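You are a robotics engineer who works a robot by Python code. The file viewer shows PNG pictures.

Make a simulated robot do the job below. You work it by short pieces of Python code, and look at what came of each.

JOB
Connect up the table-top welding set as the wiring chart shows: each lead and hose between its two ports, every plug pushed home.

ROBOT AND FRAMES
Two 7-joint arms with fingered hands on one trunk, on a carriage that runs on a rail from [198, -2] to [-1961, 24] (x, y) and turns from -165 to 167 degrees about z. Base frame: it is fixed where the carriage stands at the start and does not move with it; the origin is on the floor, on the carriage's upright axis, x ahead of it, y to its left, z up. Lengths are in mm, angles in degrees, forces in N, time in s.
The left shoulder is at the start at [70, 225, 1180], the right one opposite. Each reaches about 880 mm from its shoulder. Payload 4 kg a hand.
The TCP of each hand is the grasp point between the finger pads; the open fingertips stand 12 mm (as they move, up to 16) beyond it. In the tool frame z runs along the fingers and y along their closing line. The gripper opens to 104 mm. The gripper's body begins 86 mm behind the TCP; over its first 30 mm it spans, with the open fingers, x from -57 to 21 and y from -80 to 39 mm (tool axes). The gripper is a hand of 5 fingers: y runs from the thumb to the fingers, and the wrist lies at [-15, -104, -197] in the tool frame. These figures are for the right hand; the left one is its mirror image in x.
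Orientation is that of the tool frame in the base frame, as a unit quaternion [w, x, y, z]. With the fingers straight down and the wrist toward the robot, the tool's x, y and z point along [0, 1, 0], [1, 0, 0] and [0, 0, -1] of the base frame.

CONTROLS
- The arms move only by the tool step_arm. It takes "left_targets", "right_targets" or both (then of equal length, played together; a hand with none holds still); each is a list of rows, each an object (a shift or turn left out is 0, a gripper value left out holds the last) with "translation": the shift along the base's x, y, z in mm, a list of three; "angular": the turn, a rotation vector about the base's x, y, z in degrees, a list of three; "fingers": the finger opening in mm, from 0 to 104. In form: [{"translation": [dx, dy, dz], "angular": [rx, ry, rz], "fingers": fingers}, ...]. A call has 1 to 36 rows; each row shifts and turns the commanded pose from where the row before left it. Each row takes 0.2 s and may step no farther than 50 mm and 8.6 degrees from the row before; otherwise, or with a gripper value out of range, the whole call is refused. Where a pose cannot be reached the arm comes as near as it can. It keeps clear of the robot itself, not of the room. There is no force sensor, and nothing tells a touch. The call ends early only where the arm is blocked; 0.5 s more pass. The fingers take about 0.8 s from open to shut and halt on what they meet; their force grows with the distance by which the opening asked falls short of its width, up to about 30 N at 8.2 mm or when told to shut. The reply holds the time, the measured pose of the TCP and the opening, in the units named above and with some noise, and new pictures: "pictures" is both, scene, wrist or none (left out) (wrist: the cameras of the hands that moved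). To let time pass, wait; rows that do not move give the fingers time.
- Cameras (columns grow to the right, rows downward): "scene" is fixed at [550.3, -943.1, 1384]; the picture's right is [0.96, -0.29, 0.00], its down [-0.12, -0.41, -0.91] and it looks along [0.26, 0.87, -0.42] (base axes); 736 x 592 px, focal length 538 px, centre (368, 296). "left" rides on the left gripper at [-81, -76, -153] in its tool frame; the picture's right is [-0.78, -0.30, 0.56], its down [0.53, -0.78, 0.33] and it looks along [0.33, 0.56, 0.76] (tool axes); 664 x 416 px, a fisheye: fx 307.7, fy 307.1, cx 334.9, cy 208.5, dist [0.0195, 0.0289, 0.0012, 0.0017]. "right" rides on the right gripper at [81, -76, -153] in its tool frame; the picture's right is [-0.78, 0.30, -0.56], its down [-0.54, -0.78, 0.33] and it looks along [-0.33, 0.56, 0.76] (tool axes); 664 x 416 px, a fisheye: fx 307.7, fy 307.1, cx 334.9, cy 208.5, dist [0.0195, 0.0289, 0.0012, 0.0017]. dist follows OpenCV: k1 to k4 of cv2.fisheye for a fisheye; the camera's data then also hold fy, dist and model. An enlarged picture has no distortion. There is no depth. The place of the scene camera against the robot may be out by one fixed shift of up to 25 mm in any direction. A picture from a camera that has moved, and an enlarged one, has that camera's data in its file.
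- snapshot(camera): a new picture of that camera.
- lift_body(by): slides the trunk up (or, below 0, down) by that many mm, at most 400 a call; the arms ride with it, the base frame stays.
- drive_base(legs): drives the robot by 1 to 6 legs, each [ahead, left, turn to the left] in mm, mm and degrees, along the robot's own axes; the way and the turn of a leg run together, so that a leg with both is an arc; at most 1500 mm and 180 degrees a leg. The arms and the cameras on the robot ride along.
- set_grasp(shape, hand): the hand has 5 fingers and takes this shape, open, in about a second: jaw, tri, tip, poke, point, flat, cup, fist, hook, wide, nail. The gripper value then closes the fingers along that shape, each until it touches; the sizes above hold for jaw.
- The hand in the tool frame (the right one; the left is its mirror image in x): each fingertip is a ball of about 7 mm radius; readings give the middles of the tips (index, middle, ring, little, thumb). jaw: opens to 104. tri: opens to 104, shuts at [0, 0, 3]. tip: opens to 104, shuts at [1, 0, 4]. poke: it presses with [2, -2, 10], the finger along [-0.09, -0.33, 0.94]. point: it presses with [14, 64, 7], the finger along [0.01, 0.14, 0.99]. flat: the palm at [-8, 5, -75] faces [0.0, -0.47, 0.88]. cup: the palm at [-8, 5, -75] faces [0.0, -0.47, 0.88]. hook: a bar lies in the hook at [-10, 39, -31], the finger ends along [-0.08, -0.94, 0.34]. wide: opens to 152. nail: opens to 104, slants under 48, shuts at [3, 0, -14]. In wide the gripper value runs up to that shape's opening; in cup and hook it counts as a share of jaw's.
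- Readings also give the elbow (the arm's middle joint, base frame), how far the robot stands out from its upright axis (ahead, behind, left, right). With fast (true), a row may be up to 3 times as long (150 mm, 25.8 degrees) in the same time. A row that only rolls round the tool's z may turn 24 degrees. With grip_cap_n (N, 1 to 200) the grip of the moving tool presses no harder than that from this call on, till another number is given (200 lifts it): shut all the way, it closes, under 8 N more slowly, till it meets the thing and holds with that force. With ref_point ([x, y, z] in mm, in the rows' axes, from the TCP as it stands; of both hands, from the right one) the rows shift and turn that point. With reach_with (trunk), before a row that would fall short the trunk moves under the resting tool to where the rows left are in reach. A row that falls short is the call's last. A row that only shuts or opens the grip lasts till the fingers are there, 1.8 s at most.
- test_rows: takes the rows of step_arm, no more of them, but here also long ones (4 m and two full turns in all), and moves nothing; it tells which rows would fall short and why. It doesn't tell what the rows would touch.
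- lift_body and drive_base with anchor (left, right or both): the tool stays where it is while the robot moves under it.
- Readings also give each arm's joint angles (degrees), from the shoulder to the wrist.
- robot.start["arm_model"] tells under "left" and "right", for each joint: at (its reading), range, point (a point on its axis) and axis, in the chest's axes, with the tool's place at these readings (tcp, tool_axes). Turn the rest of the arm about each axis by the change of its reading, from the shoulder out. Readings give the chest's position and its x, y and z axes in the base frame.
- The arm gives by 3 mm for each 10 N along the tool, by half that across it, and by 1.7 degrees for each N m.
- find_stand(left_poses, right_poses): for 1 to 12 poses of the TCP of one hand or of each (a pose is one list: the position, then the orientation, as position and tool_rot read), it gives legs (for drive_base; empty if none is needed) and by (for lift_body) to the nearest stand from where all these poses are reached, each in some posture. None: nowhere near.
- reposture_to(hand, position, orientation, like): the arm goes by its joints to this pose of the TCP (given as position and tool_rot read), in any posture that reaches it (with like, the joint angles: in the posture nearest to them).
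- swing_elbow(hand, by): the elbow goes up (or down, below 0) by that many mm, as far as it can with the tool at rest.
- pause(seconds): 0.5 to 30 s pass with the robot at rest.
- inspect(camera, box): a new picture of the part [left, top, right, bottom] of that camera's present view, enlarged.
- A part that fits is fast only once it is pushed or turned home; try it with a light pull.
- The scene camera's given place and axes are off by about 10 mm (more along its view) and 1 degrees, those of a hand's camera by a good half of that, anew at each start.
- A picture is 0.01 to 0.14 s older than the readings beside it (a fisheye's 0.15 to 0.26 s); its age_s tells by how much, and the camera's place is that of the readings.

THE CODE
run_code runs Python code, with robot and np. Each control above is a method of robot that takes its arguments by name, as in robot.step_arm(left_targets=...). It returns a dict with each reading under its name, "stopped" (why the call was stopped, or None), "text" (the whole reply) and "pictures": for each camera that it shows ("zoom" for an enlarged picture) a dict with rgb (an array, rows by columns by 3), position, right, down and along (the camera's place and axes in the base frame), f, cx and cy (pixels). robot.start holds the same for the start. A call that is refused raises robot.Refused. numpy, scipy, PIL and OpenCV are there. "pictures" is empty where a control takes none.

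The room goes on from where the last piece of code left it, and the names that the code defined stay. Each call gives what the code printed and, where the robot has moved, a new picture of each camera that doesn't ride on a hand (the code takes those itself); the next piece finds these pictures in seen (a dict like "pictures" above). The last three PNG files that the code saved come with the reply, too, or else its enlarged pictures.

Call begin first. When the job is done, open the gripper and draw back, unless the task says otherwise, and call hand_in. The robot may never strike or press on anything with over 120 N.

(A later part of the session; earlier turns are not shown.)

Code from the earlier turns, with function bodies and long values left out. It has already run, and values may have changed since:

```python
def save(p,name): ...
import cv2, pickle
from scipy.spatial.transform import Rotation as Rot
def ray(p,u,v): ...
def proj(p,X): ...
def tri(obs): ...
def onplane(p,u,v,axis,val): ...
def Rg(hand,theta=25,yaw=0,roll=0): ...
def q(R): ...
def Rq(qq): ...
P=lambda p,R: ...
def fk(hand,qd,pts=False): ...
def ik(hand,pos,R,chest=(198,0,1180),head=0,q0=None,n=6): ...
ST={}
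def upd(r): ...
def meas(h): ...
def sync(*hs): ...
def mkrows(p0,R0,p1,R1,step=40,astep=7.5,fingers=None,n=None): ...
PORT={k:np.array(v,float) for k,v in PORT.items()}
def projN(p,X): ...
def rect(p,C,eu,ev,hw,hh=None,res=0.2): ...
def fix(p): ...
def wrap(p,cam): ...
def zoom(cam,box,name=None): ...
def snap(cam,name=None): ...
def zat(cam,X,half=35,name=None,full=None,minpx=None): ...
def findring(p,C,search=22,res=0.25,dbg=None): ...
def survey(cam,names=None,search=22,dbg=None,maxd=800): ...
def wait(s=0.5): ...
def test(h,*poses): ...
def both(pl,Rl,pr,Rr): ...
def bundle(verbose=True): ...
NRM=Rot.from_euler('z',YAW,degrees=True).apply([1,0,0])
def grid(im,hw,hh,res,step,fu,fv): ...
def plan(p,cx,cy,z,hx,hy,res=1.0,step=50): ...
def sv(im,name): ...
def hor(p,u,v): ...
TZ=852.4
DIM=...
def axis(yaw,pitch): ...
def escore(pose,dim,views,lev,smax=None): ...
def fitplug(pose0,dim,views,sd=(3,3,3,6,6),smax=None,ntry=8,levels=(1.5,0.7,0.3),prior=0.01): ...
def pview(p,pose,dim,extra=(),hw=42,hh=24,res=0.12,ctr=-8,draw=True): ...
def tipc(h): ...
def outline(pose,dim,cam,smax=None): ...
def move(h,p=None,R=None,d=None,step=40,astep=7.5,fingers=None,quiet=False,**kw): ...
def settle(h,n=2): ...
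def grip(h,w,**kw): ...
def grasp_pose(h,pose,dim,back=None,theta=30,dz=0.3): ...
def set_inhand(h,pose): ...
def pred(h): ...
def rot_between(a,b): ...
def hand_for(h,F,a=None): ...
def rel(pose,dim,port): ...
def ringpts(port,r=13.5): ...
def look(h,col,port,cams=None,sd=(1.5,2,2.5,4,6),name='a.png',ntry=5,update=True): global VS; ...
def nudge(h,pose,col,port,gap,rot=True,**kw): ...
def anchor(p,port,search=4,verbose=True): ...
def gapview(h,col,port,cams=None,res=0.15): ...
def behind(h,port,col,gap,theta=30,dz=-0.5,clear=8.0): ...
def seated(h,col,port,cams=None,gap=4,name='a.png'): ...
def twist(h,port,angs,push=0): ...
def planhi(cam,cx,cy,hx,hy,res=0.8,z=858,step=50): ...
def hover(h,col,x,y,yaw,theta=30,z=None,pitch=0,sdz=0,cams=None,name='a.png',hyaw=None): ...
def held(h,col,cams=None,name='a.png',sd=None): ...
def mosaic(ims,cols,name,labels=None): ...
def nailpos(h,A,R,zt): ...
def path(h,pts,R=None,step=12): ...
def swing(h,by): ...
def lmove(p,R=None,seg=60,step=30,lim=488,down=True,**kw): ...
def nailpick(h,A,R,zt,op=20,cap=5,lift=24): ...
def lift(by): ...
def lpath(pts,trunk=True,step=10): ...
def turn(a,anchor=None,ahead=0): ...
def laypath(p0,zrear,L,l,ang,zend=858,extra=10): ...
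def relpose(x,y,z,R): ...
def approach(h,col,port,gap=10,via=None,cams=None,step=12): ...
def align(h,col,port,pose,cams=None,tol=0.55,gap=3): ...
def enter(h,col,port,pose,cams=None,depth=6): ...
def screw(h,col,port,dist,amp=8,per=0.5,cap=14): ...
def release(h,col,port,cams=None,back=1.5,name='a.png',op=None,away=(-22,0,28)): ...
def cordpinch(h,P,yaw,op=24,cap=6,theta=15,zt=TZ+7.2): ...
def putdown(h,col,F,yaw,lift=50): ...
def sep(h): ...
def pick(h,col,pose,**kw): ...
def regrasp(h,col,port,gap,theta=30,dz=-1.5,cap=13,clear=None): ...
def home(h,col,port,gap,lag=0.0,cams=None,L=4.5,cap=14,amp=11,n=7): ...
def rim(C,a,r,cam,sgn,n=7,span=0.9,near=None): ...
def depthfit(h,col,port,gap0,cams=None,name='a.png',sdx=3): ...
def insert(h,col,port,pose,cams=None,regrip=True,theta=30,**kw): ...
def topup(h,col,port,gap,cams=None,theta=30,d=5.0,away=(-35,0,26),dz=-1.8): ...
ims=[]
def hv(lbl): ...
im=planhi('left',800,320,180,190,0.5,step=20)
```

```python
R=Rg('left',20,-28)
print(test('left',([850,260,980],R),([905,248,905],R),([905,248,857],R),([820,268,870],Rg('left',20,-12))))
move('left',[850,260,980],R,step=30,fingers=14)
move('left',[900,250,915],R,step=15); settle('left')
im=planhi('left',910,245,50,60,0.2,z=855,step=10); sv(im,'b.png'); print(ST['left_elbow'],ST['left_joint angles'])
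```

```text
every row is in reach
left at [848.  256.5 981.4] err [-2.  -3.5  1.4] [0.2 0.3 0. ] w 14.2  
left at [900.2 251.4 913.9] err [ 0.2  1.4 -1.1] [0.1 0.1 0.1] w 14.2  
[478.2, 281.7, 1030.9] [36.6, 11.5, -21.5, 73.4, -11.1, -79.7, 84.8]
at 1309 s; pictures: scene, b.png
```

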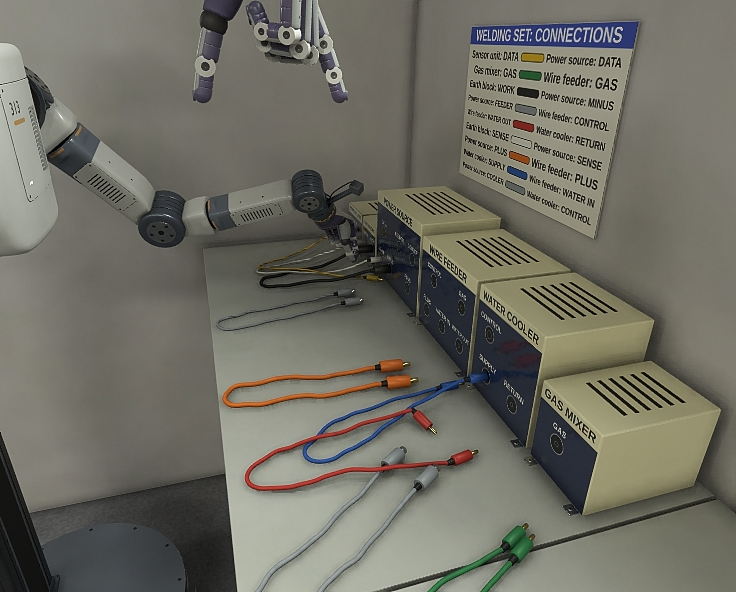

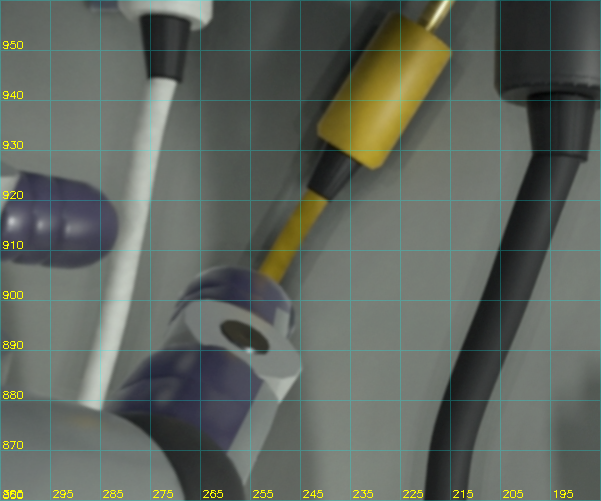

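```python
R=Rg('left',20,-30); n=np.array([np.sin(np.radians(30)),np.cos(np.radians(30)),0])
P0=np.array([911,245.5,TZ+6.6])-R.apply([0,0,3.2])
move('left',P0-n*9+[0,0,45],R,fingers=14,quiet=True); settle('left')
move('left',P0-n*8+[0,0,22],R,step=8,quiet=True); move('left',P0-n*1+[0,0,8],R,step=5,quiet=True); settle('left')
move('left',P0,R,step=4); grip('left',0,grip_cap_n=6); wait(); print(sep('left'))
ims=[zat('left',tipc('left').mean(0),50)['rgb']]
move('left',d=[-22,8,2],step=8); wait(); ims.append(zat('left',tipc('left').mean(0),50)['rgb']); mosaic(ims,2,'a.png'); zat('scene',[900,250,880],90,'b.png');
```

```text
left at [911.5 245.6 862.6] err [ 1.4 -0.4  0.6] [ 0.1  0.  -0. ] w 14.2  
width 0.0 [[-1.8, 6.0, 4.2], [-0.2, -8.3, 4.9]]
15.0
left at [887.1 253.8 864.3] err [-1.2  0.8 -0.9] [-0.   0.   0.1] w 0.0
at 1323 s; pictures: scene, a.png, b.png
```

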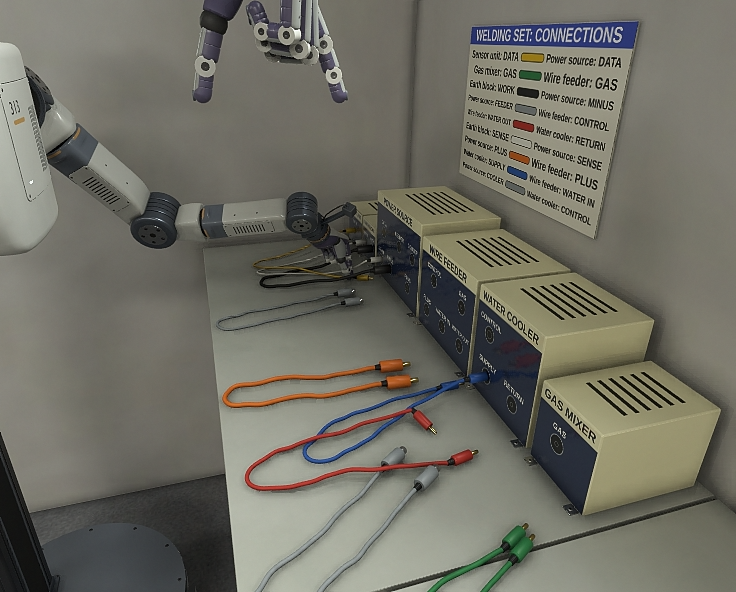

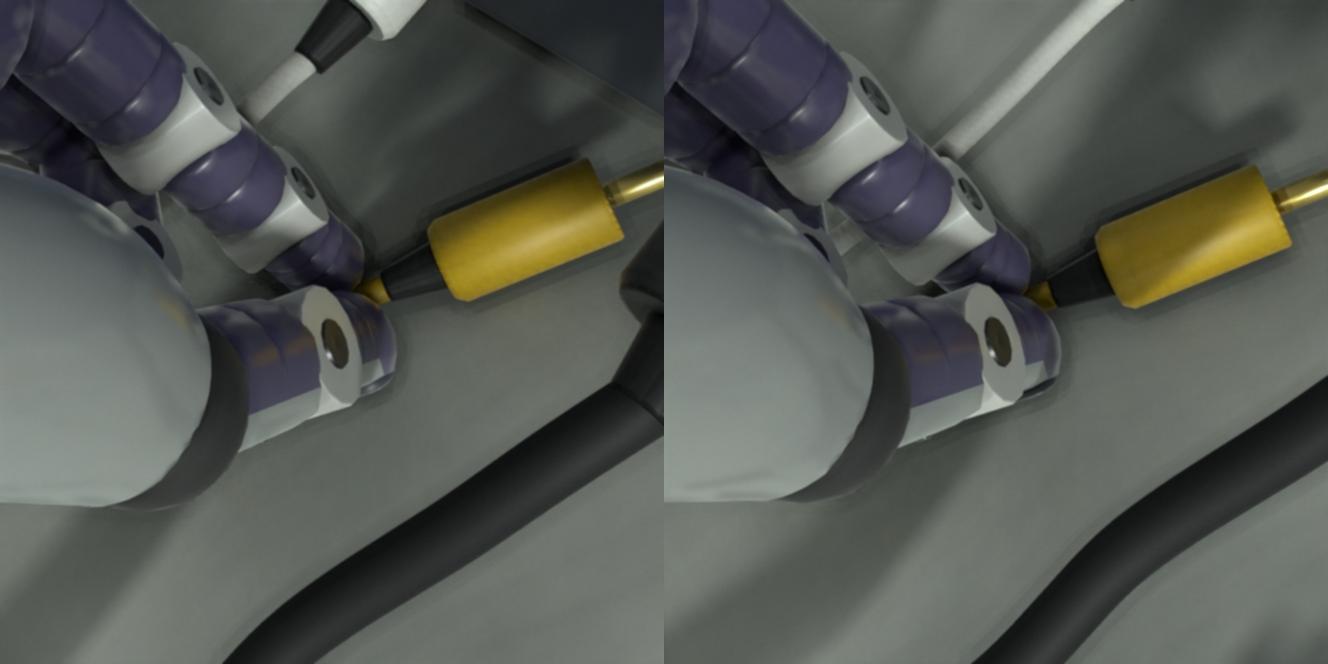

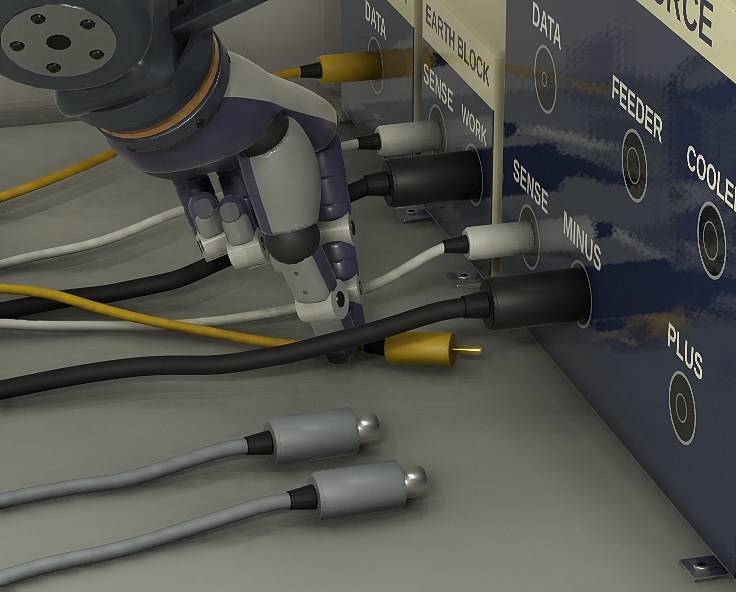

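```python
move('left',[826,266,863.5],Rg('left',20,-18),step=8,astep=2); wait()
ims=[zat('left',tipc('left').mean(0),60)['rgb']]
grip('left',14); move('left',d=[0,0,45],step=12); wait()
im=planhi('left',850,255,70,80,0.25,z=858,step=10); sv(im,'b.png'); zat('scene',[800,330,880],170,'a.png');
```

```text
left at [828.5 266.6 863.6] err [2.5 0.6 0.1] [ 0.1 -0.2 -0.1] w 0.0  
width 12.9 [[-0.8, 13.6, 5.1], [0.3, -15.0, 2.6]]
left at [826.  265.3 909.2] err [-2.8 -1.3  0.9] [0. 0. 0.] w 13.5
at 1333 s; pictures: scene, b.png, a.png
```

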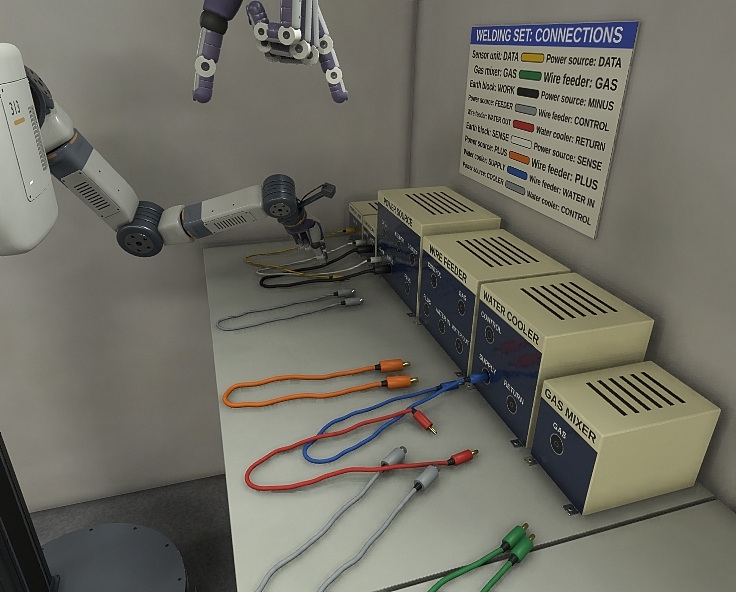

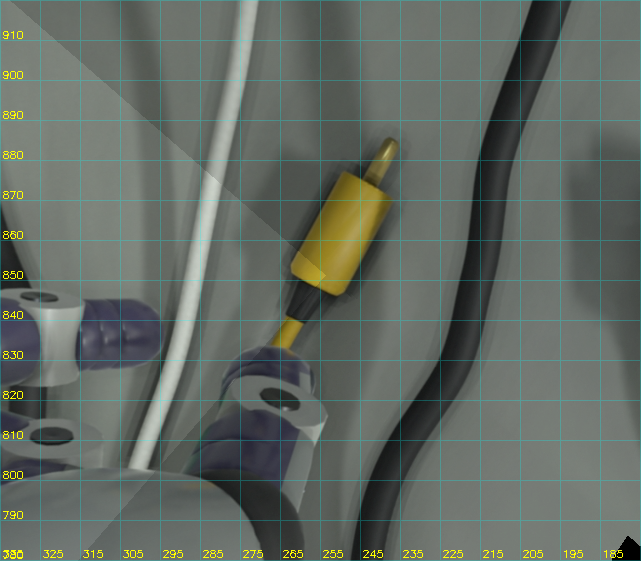

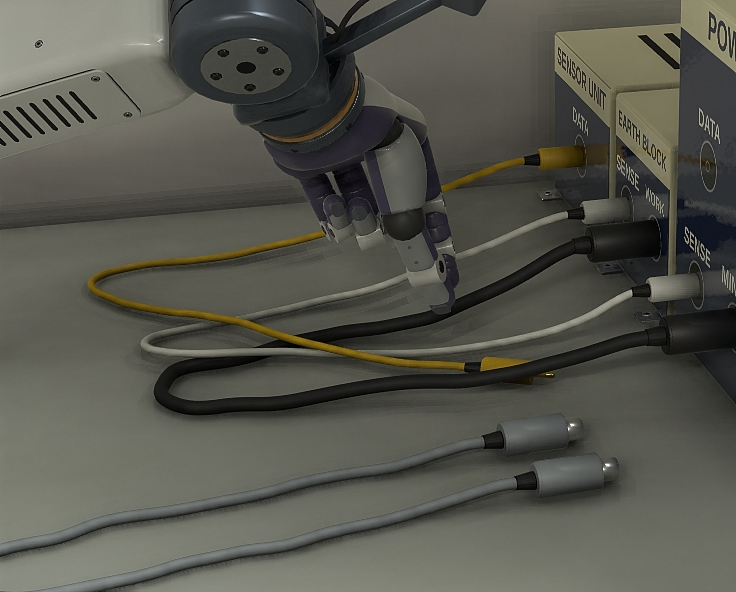

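```python
pose=hover('left','yellow',874,243.5,-28,theta=25)
ok=pick('left','yellow',pose,back=18,opening=21,theta=25,cap=5,lift=30)
ims=[]
if ok:
    for k in range(3):
        p0=pred('left'); vs=[zat(c,p0[:3]-axis(p0[3],0)*12,40) for c in('left','scene')]
        ps,s=fitplug(p0,DIM['yellow'],vs,sd=(2,2,2,5,8),ntry=4)
        G=ps[:3]-axis(*ps[3:5])*18; print(ST['t'] if 't' in ST else '', 'fit',ps,'G-tips',G-tipc('left').mean(0),'sep',sep('left'),round(s,2))
        ims+=[pview(v,ps,DIM['yellow']) for v in vs]
        if k<2: wait(3)
    mosaic(ims,2,'a.png')
```

```text
yellow [871.6 241.9 859.4 -28.6   0. ] score 1.65
at grasp, err [-1.4  0.9  1.9]
width 17.7 [[-1.2, 11.9, 3.6], [-0.1, -13.1, 1.6]]
width 14.0 [[-1.4, 12.1, 4.1], [-0.9, -11.7, 2.1]]
lifted; width 10.6
tip separation 24.1 True
1352.7 fit [872.5 240.4 888.3 -28.9  -1.6] G-tips [ 2.3 -1.8 -1.3] sep 24.1 1.22
1357.6 fit [873.2 240.9 888.6 -26.2  -1.4] G-tips [ 2.2 -1.9 -1.1] sep 24.1 1.22
1362.6 fit [872.7 240.5 888.4 -28.6  -1. ] G-tips [ 2.8 -1.9 -1.3] sep 24.2 1.21
at 1363 s; pictures: scene, a.png
```

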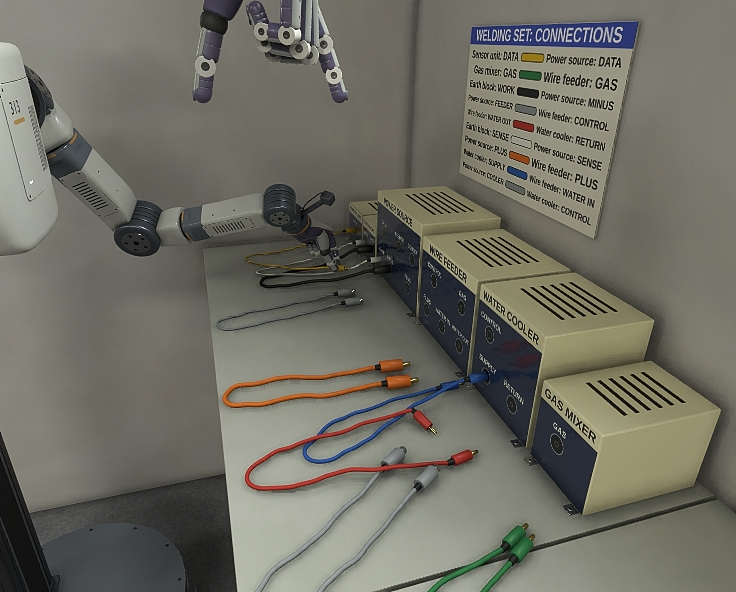

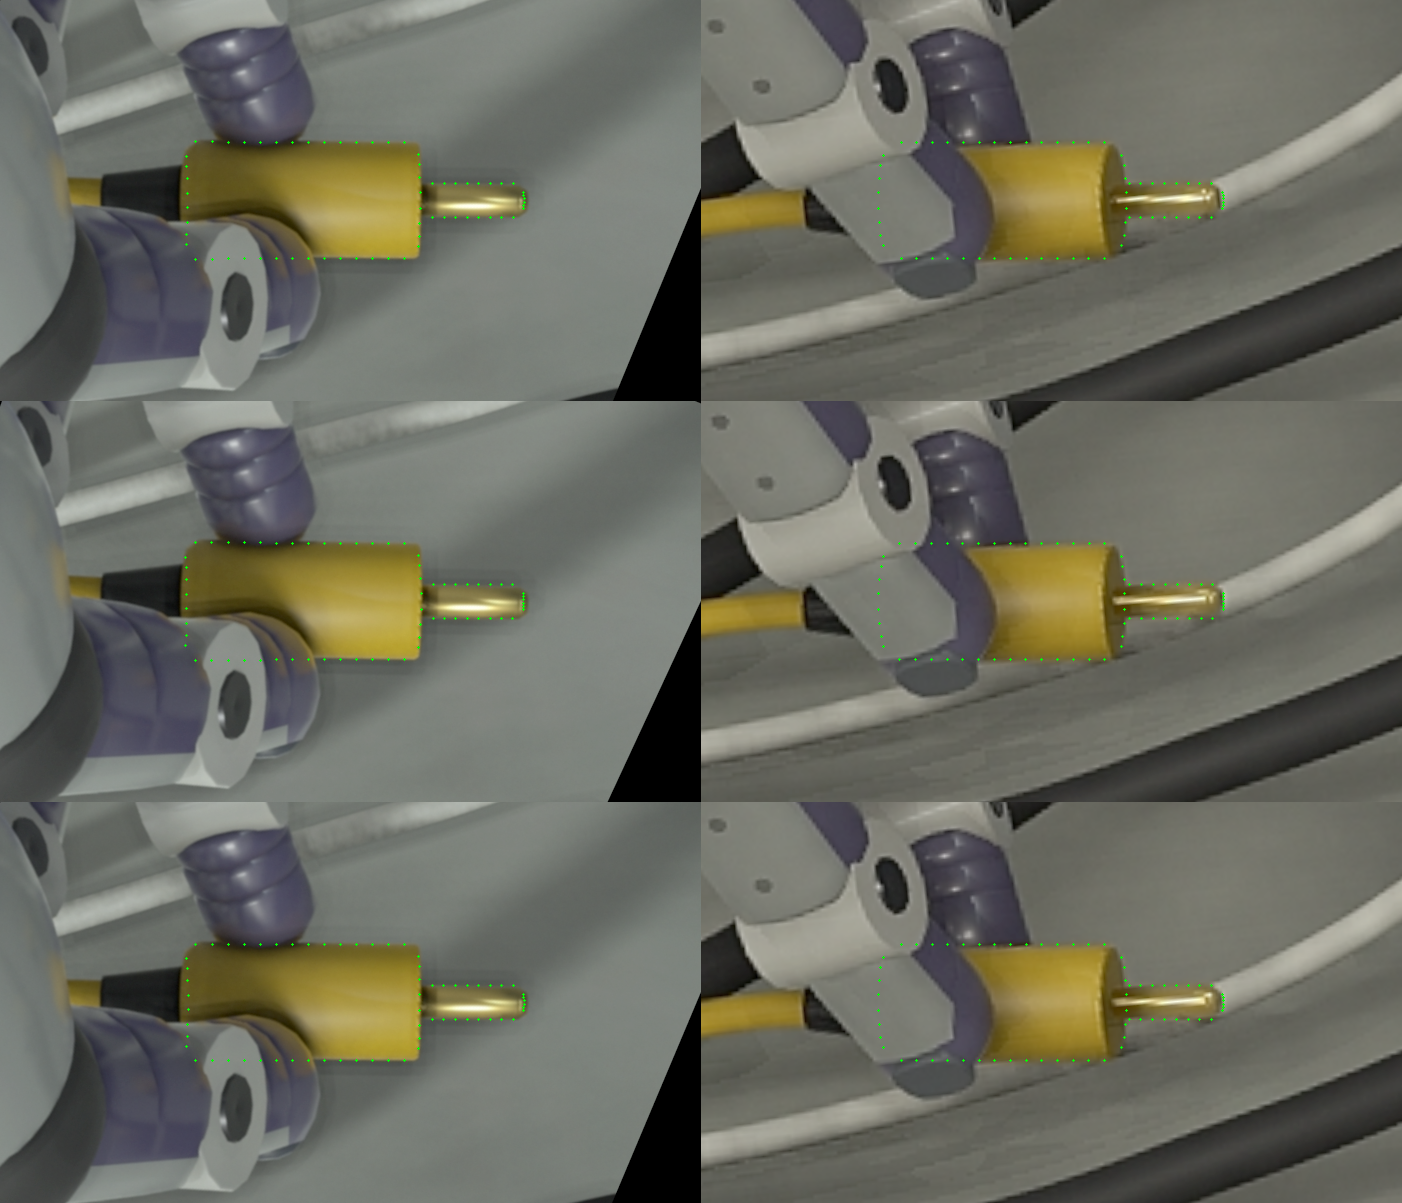

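```python
def chk(h,col,back=18,cams=None,upd_=False):
    wait(); p0=pred(h); vs=[zat(c,p0[:3]-axis(p0[3],0)*12,40) for c in(cams or(h,'scene'))]
    ps,s=fitplug(p0,DIM[col],vs,sd=(2,2,2.5,5,10),ntry=4)
    G=ps[:3]-axis(*ps[3:5])*back; print('fit',ps,'G-tips',G-tipc(h).mean(0),'sep %.1f'%sep(h),round(s,2))
    if upd_: set_inhand(h,ps)
    return [pview(v,ps,DIM[col]) for v in vs]
p,R=hand_for('left',PORT['ps_data']-NRM*(DIM['yellow'][3]+10)); print(p)
ims=[]
move('left',[865,248,925],Rg('left',25,-14),step=8,astep=2); ims+=chk('left','yellow')
if sep('left')>20:
    move('left',[885,243,965],R,step=8,astep=2); ims+=chk('left','yellow')
mosaic(ims,2,'a.png')
```

```text
[927.2 240.3 975.1]
left at [866.5 249.6 923.2] err [ 1.5  1.6 -1.8] [-0.1 -0.1 -0.1] w 10.8  
fit [887.2 241.8 919.6 -14.3  -1.6] G-tips [ 1.8 -2.6 -0.1] sep 24.2 1.24
left at [885.3 240.2 966.3] err [ 0.3 -2.8  1.3] [ 0.2 -0.1 -0. ] w 10.8  
fit [907.9 243.  961.7  -1.7   3.7] G-tips [ 2.8  3.4 -3. ] sep 24.5 1.24
at 1373 s; pictures: scene, a.png
```

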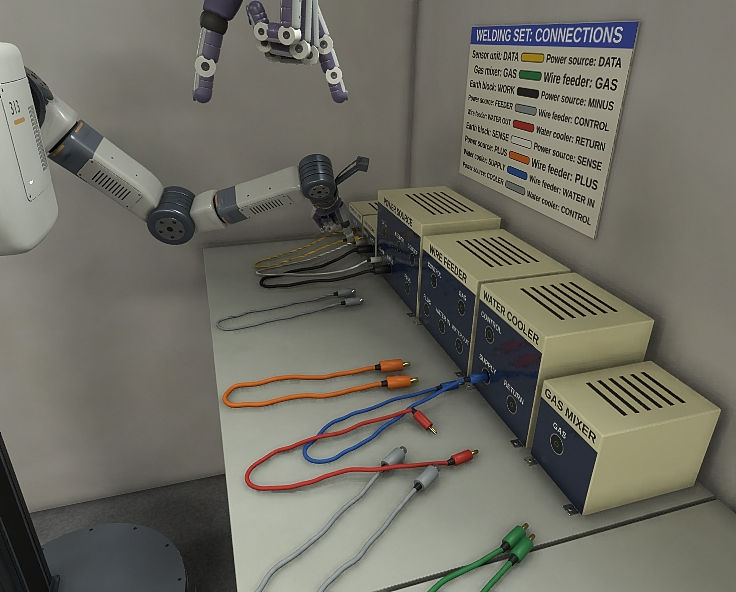

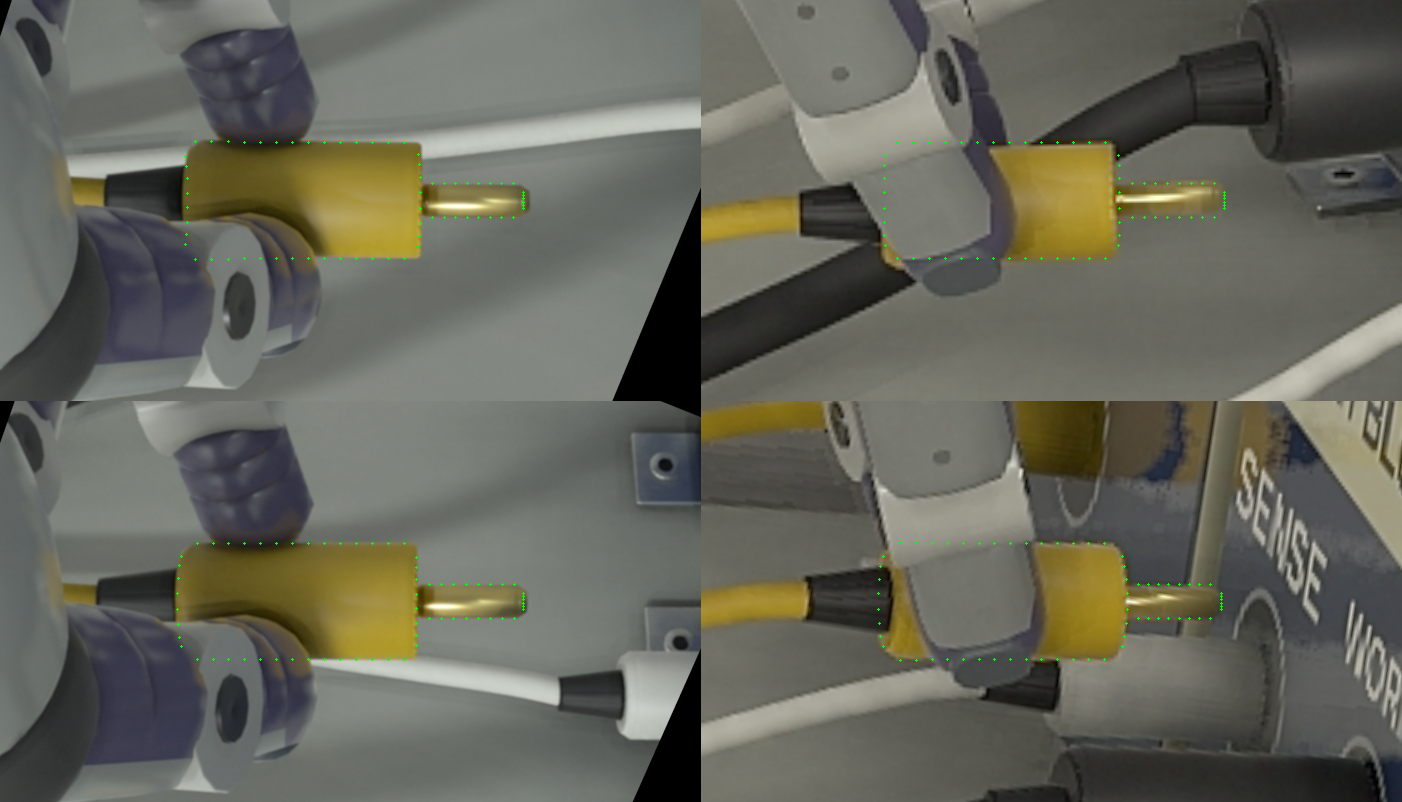

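```python
move('left',[927,240,976],R,step=8); settle('left')
pose=look('left','yellow','ps_data',sd=(2,2.5,3,5,8),ntry=6); print(sep('left'))
```

```text
left at [926.6 240.8 974.8] err [-0.4  0.8 -1.2] [-0.2  0.2 -0.1] w 10.8  
ring left [-0.4 -0.8] 0.52; ring scene [-0.5 -0.3] 0.72; pred [-10.5   0.6  -0.3  -0.1  -0.2] seen [gap,left,up,yaw,pitch] [-10.1   2.1  -0.7  -2.4   2.6] score 1.24
24.299999999999997
at 1379 s; pictures: scene, a.png
```

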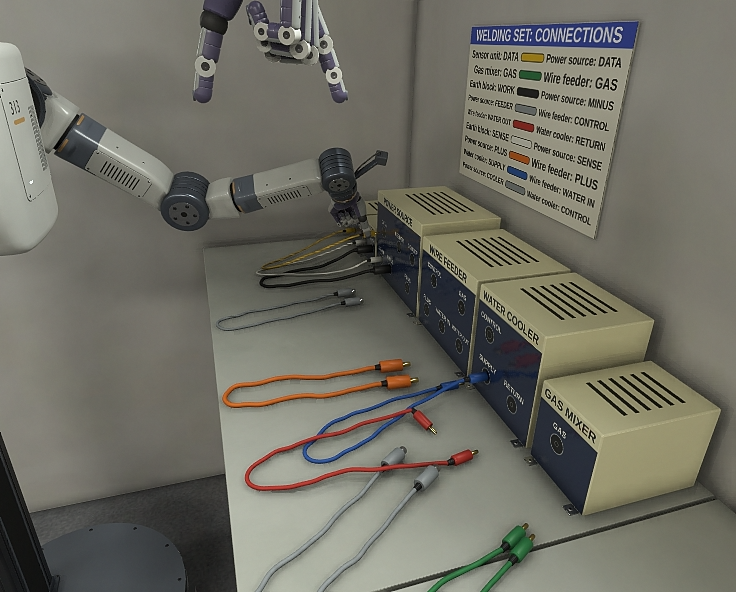

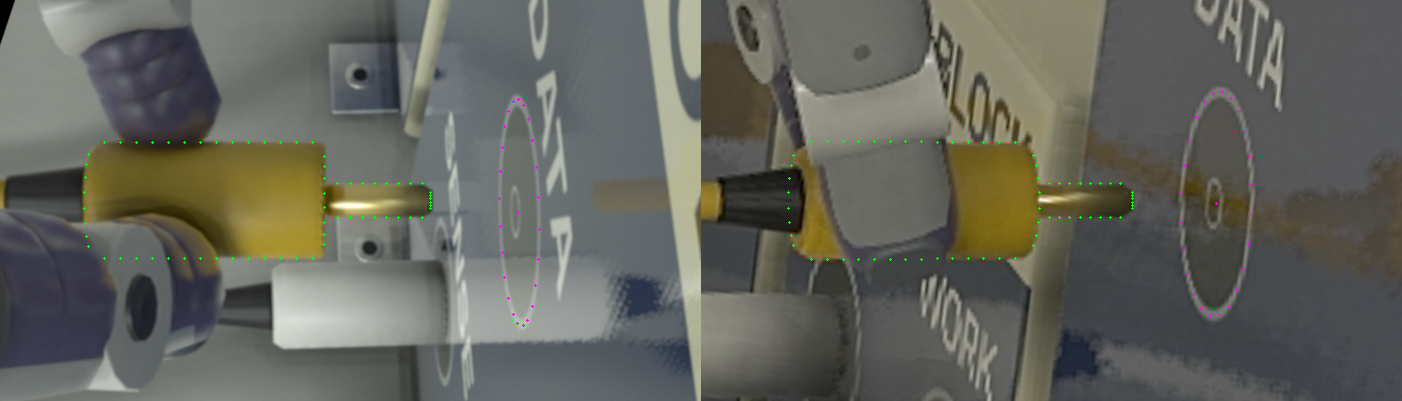

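```python
pose=align('left','yellow','ps_data',pose); print(sep('left'))
gap=enter('left','yellow','ps_data',pose,depth=7); print(gap,sep('left'))
```

```text
ring weak left 0.13
ring scene [-0.5 -0.3] 0.63; pred [-3.2  0.8  1.1  0.2  0.2] seen [gap,left,up,yaw,pitch] [-2.7  0.8  0.   1.8  0.5] score 1.19
ring weak left 0.13
ring scene [-0.5 -0.3] 0.63; pred [-2.1 -0.8 -1.   1.8  0.4] seen [gap,left,up,yaw,pitch] [-2.6 -0.9 -0.1  0.4  0. ] score 1.25
ring weak left 0.15
ring scene [-0.5 -0.3] 0.63; pred [-4.1 -1.1 -0.3  0.4  0.1] seen [gap,left,up,yaw,pitch] [-4.1 -0.5  0.7  2.2  0.9] score 1.2
ring weak left 0.13
ring scene [-0.5 -0.3] 0.62; pred [-1.6  0.7  0.2  2.2  0.9] seen [gap,left,up,yaw,pitch] [-3.1 -0.7  0.3  0.6  0.1] score 1.13
23.8
hand moved [9.4 1.  0.3]
ring weak left 0.06
ps_data gap 7.1 yaw 4.0 pitch 0.0 score 1.9
7.099999999999999 12.0
at 1400 s; pictures: scene, a.png, b.png
```

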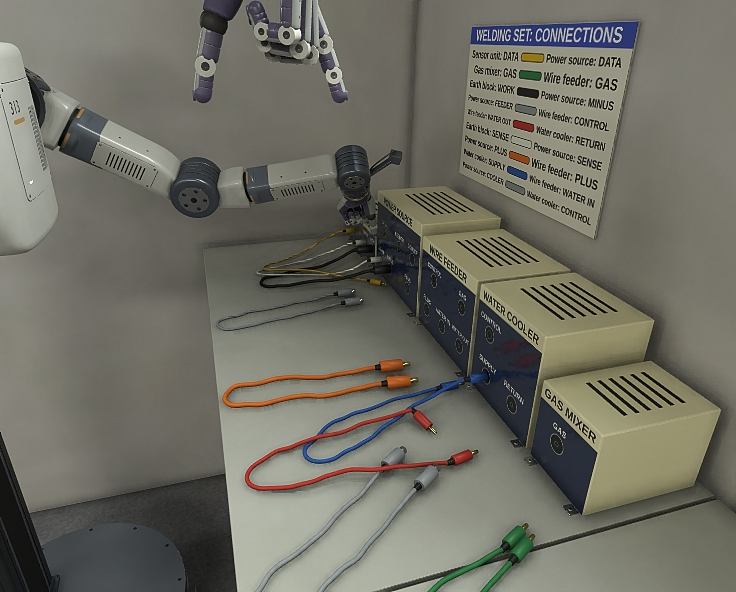

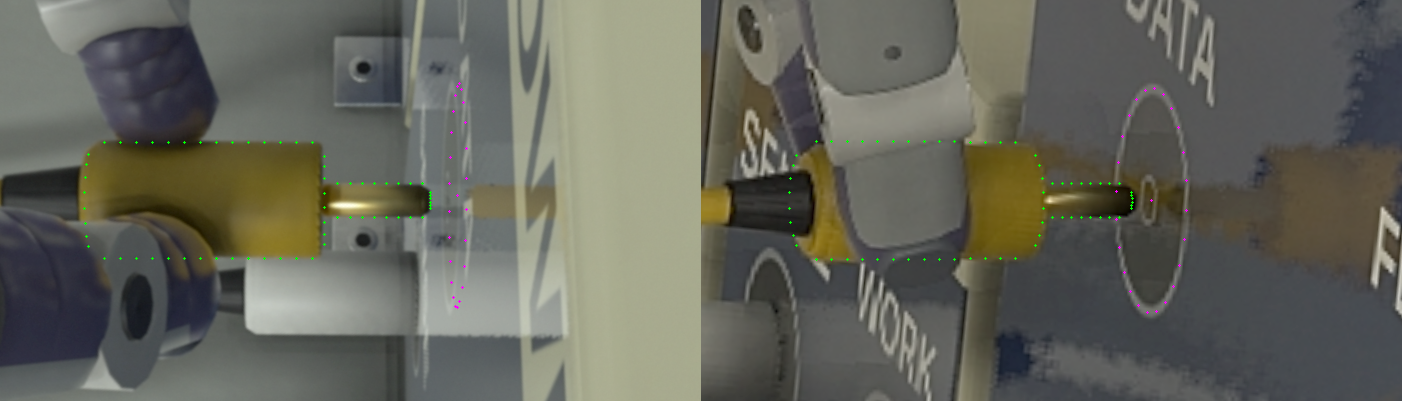

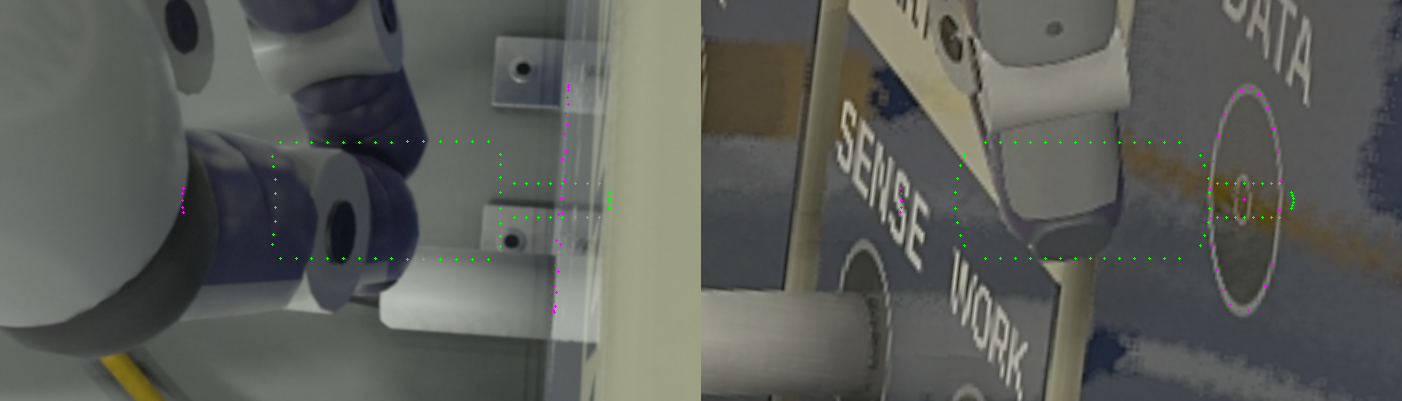

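```python
move('left',[850,225,985],Rg('left',25,0),step=20,fingers=30); wait()
im=planhi('left',880,240,110,120,0.35,step=20); sv(im,'b.png')
zat('scene',[880,240,880],130,'a.png');
```

```text
left at [848.5 225.3 984. ] err [-1.5  0.3 -1. ] [0.  0.2 0. ] w 30.5
at 1406 s; pictures: scene, b.png, a.png
```

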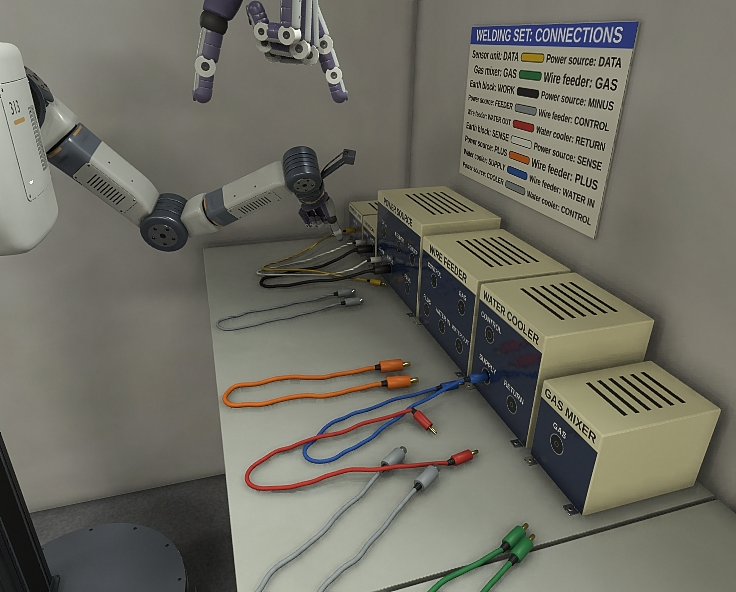

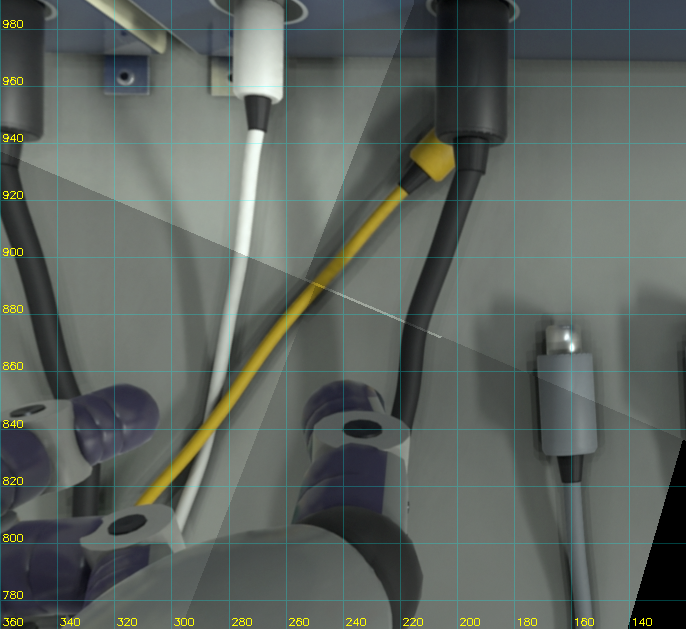

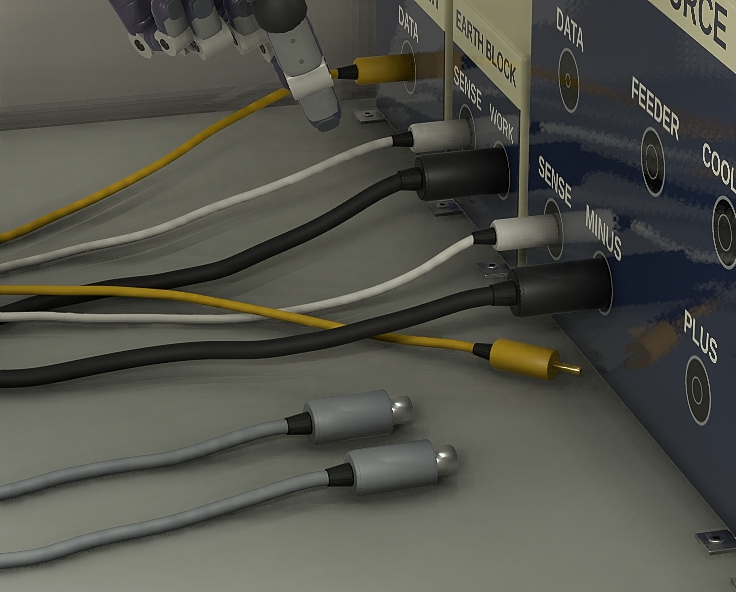

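```python
R=Rg('left',20,-25)
P0=np.array([902,238.5,TZ+6.6])-R.apply([0,0,3.2])
move('left',P0+[0,0,50],R,fingers=15,step=20,quiet=True); settle('left')
move('left',P0+[0,0,10],R,step=8,quiet=True); settle('left')
ims=[zat('left',tipc('left').mean(0),50)['rgb']]
move('left',P0,R,step=4); grip('left',0,grip_cap_n=6); wait(); print(sep('left'))
ims+=[zat('left',tipc('left').mean(0),50)['rgb']]
move('left',d=[-22,12,1.5],step=8); wait(); ims.append(zat('left',tipc('left').mean(0),50)['rgb']); mosaic(ims,3,'a.png'); zat('scene',[900,250,880],90,'b.png');
```

```text
left at [901.5 239.4 862.8] err [0.5 0.4 0.8] [-0.2  0.2 -0.1] w 16.0  
width 0.0 [[-1.6, 4.8, 3.4], [0.1, -6.1, 3.7]]
6.7
left at [879.5 250.4 864.7] err [-0.1 -0.8  0.1] [0. 0. 0.] w 0.0
at 1422 s; pictures: scene, a.png, b.png
```

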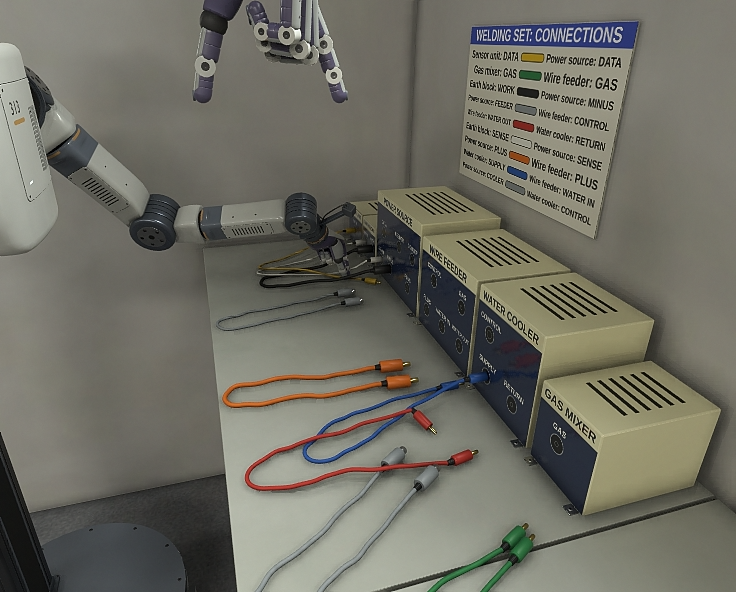

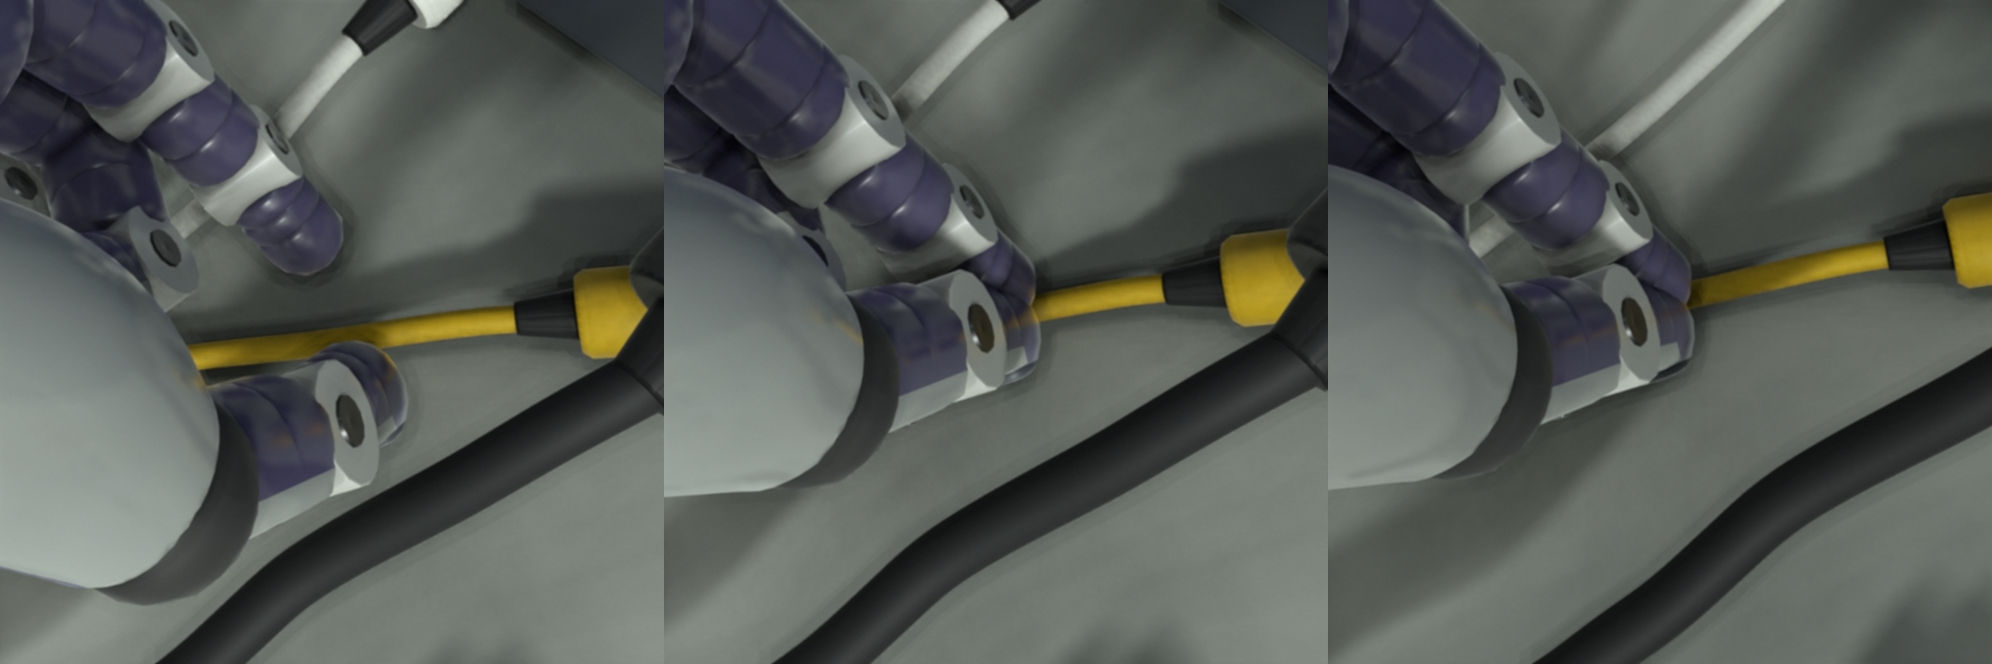

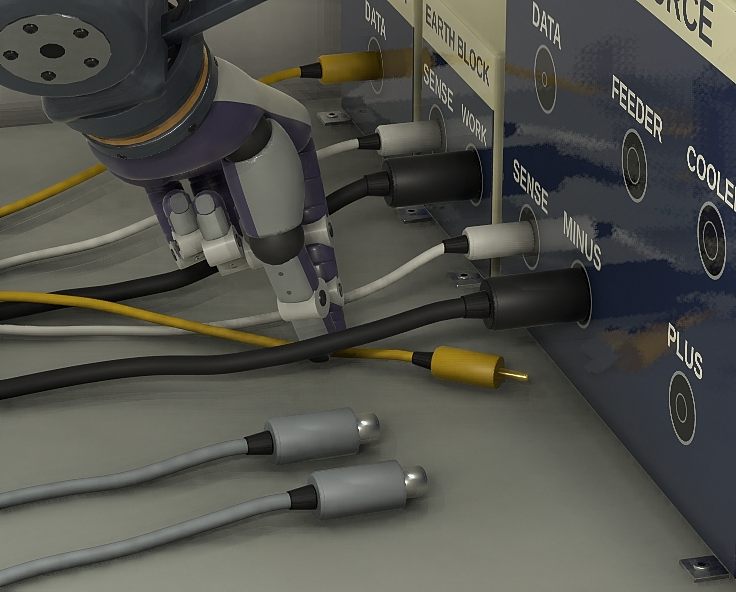

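```python
grip('left',15); move('left',d=[0,0,25],step=10,quiet=True); settle('left')
z=zat('left',[920,220,859],50)
pose,s=fitplug(np.array([937,203,859.4,-42,0.]),DIM['yellow'],[z,zat('scene',[925,215,859],50)],sd=(5,5,0,7,0),ntry=8,levels=(2.5,1.2,0.6,0.3)); print(pose,s)
im=planhi('left',905,235,50,60,0.2,z=858,step=10); sv(im,'b.png'); sv(pview(z,pose,DIM['yellow'],hw=55,hh=40,res=0.16,ctr=-15),'a.png')
```

```text
width 16.4 [[-0.7, 14.6, 4.0], [-0.2, -15.7, 2.5]]
[942.6 202.6 859.4 -40.5   0. ] 1.2404009090378463
at 1431 s; pictures: scene, b.png, a.png
```

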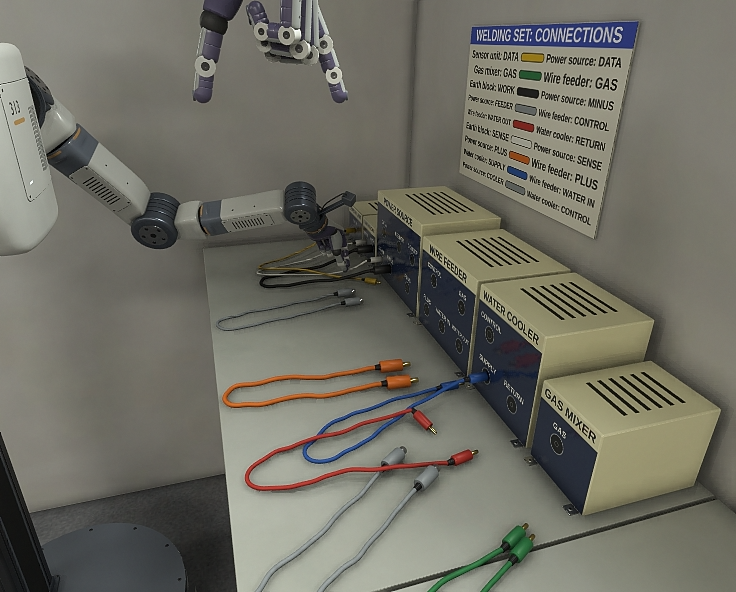

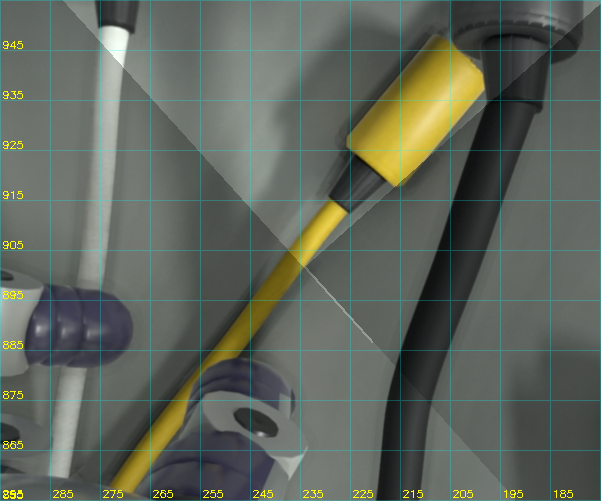

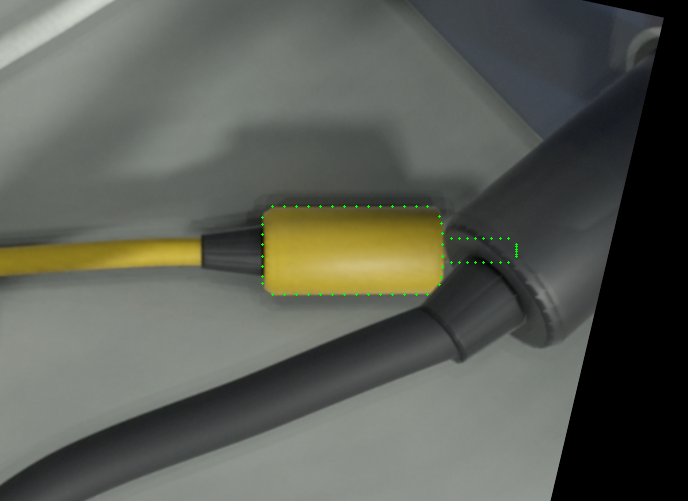

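```python
R=Rot.from_rotvec(axis(-25,0)*np.radians(-9))*Rg('left',20,-25)
P0=np.array([912.5,228.5,TZ+6.8])-R.apply([0,0,3.2]); up=-R.apply([0,0,1]); 
move('left',P0+[0,6,35],R,fingers=13,step=10,quiet=True); settle('left')
move('left',P0+[0,1.5,10],R,step=8,quiet=True); settle('left')
ims=[zat('left',tipc('left').mean(0),50)['rgb']]
move('left',P0,R,step=4); grip('left',0,grip_cap_n=5); wait(); print(sep('left'))
ims+=[zat('left',tipc('left').mean(0),50)['rgb']]
move('left',d=[-25,17,0.5],step=6); wait(); print(sep('left')); ims.append(zat('left',tipc('left').mean(0),50)['rgb']); mosaic(ims,3,'a.png')
if sep('left')>10:
    move('left',[826,268,863],Rg('left',20,-22),step=7,astep=2); wait(); print(sep('left'))
zat('scene',[860,250,880],110,'b.png');
```

```text
left at [912.  229.7 864.8] err [0.3 0.3 2.6] [ 0.2 -0.3 -0.2] w 13.0  
width 0.0 [[-1.6, 3.4, 4.5], [0.1, -9.8, 4.0]]
11.4
left at [887.1 244.2 862.3] err [-0.4 -1.3 -0.7] [ 0.1 -0.  -0.1] w 0.0  
5.699999999999999
at 1446 s; pictures: scene, a.png, b.png
```

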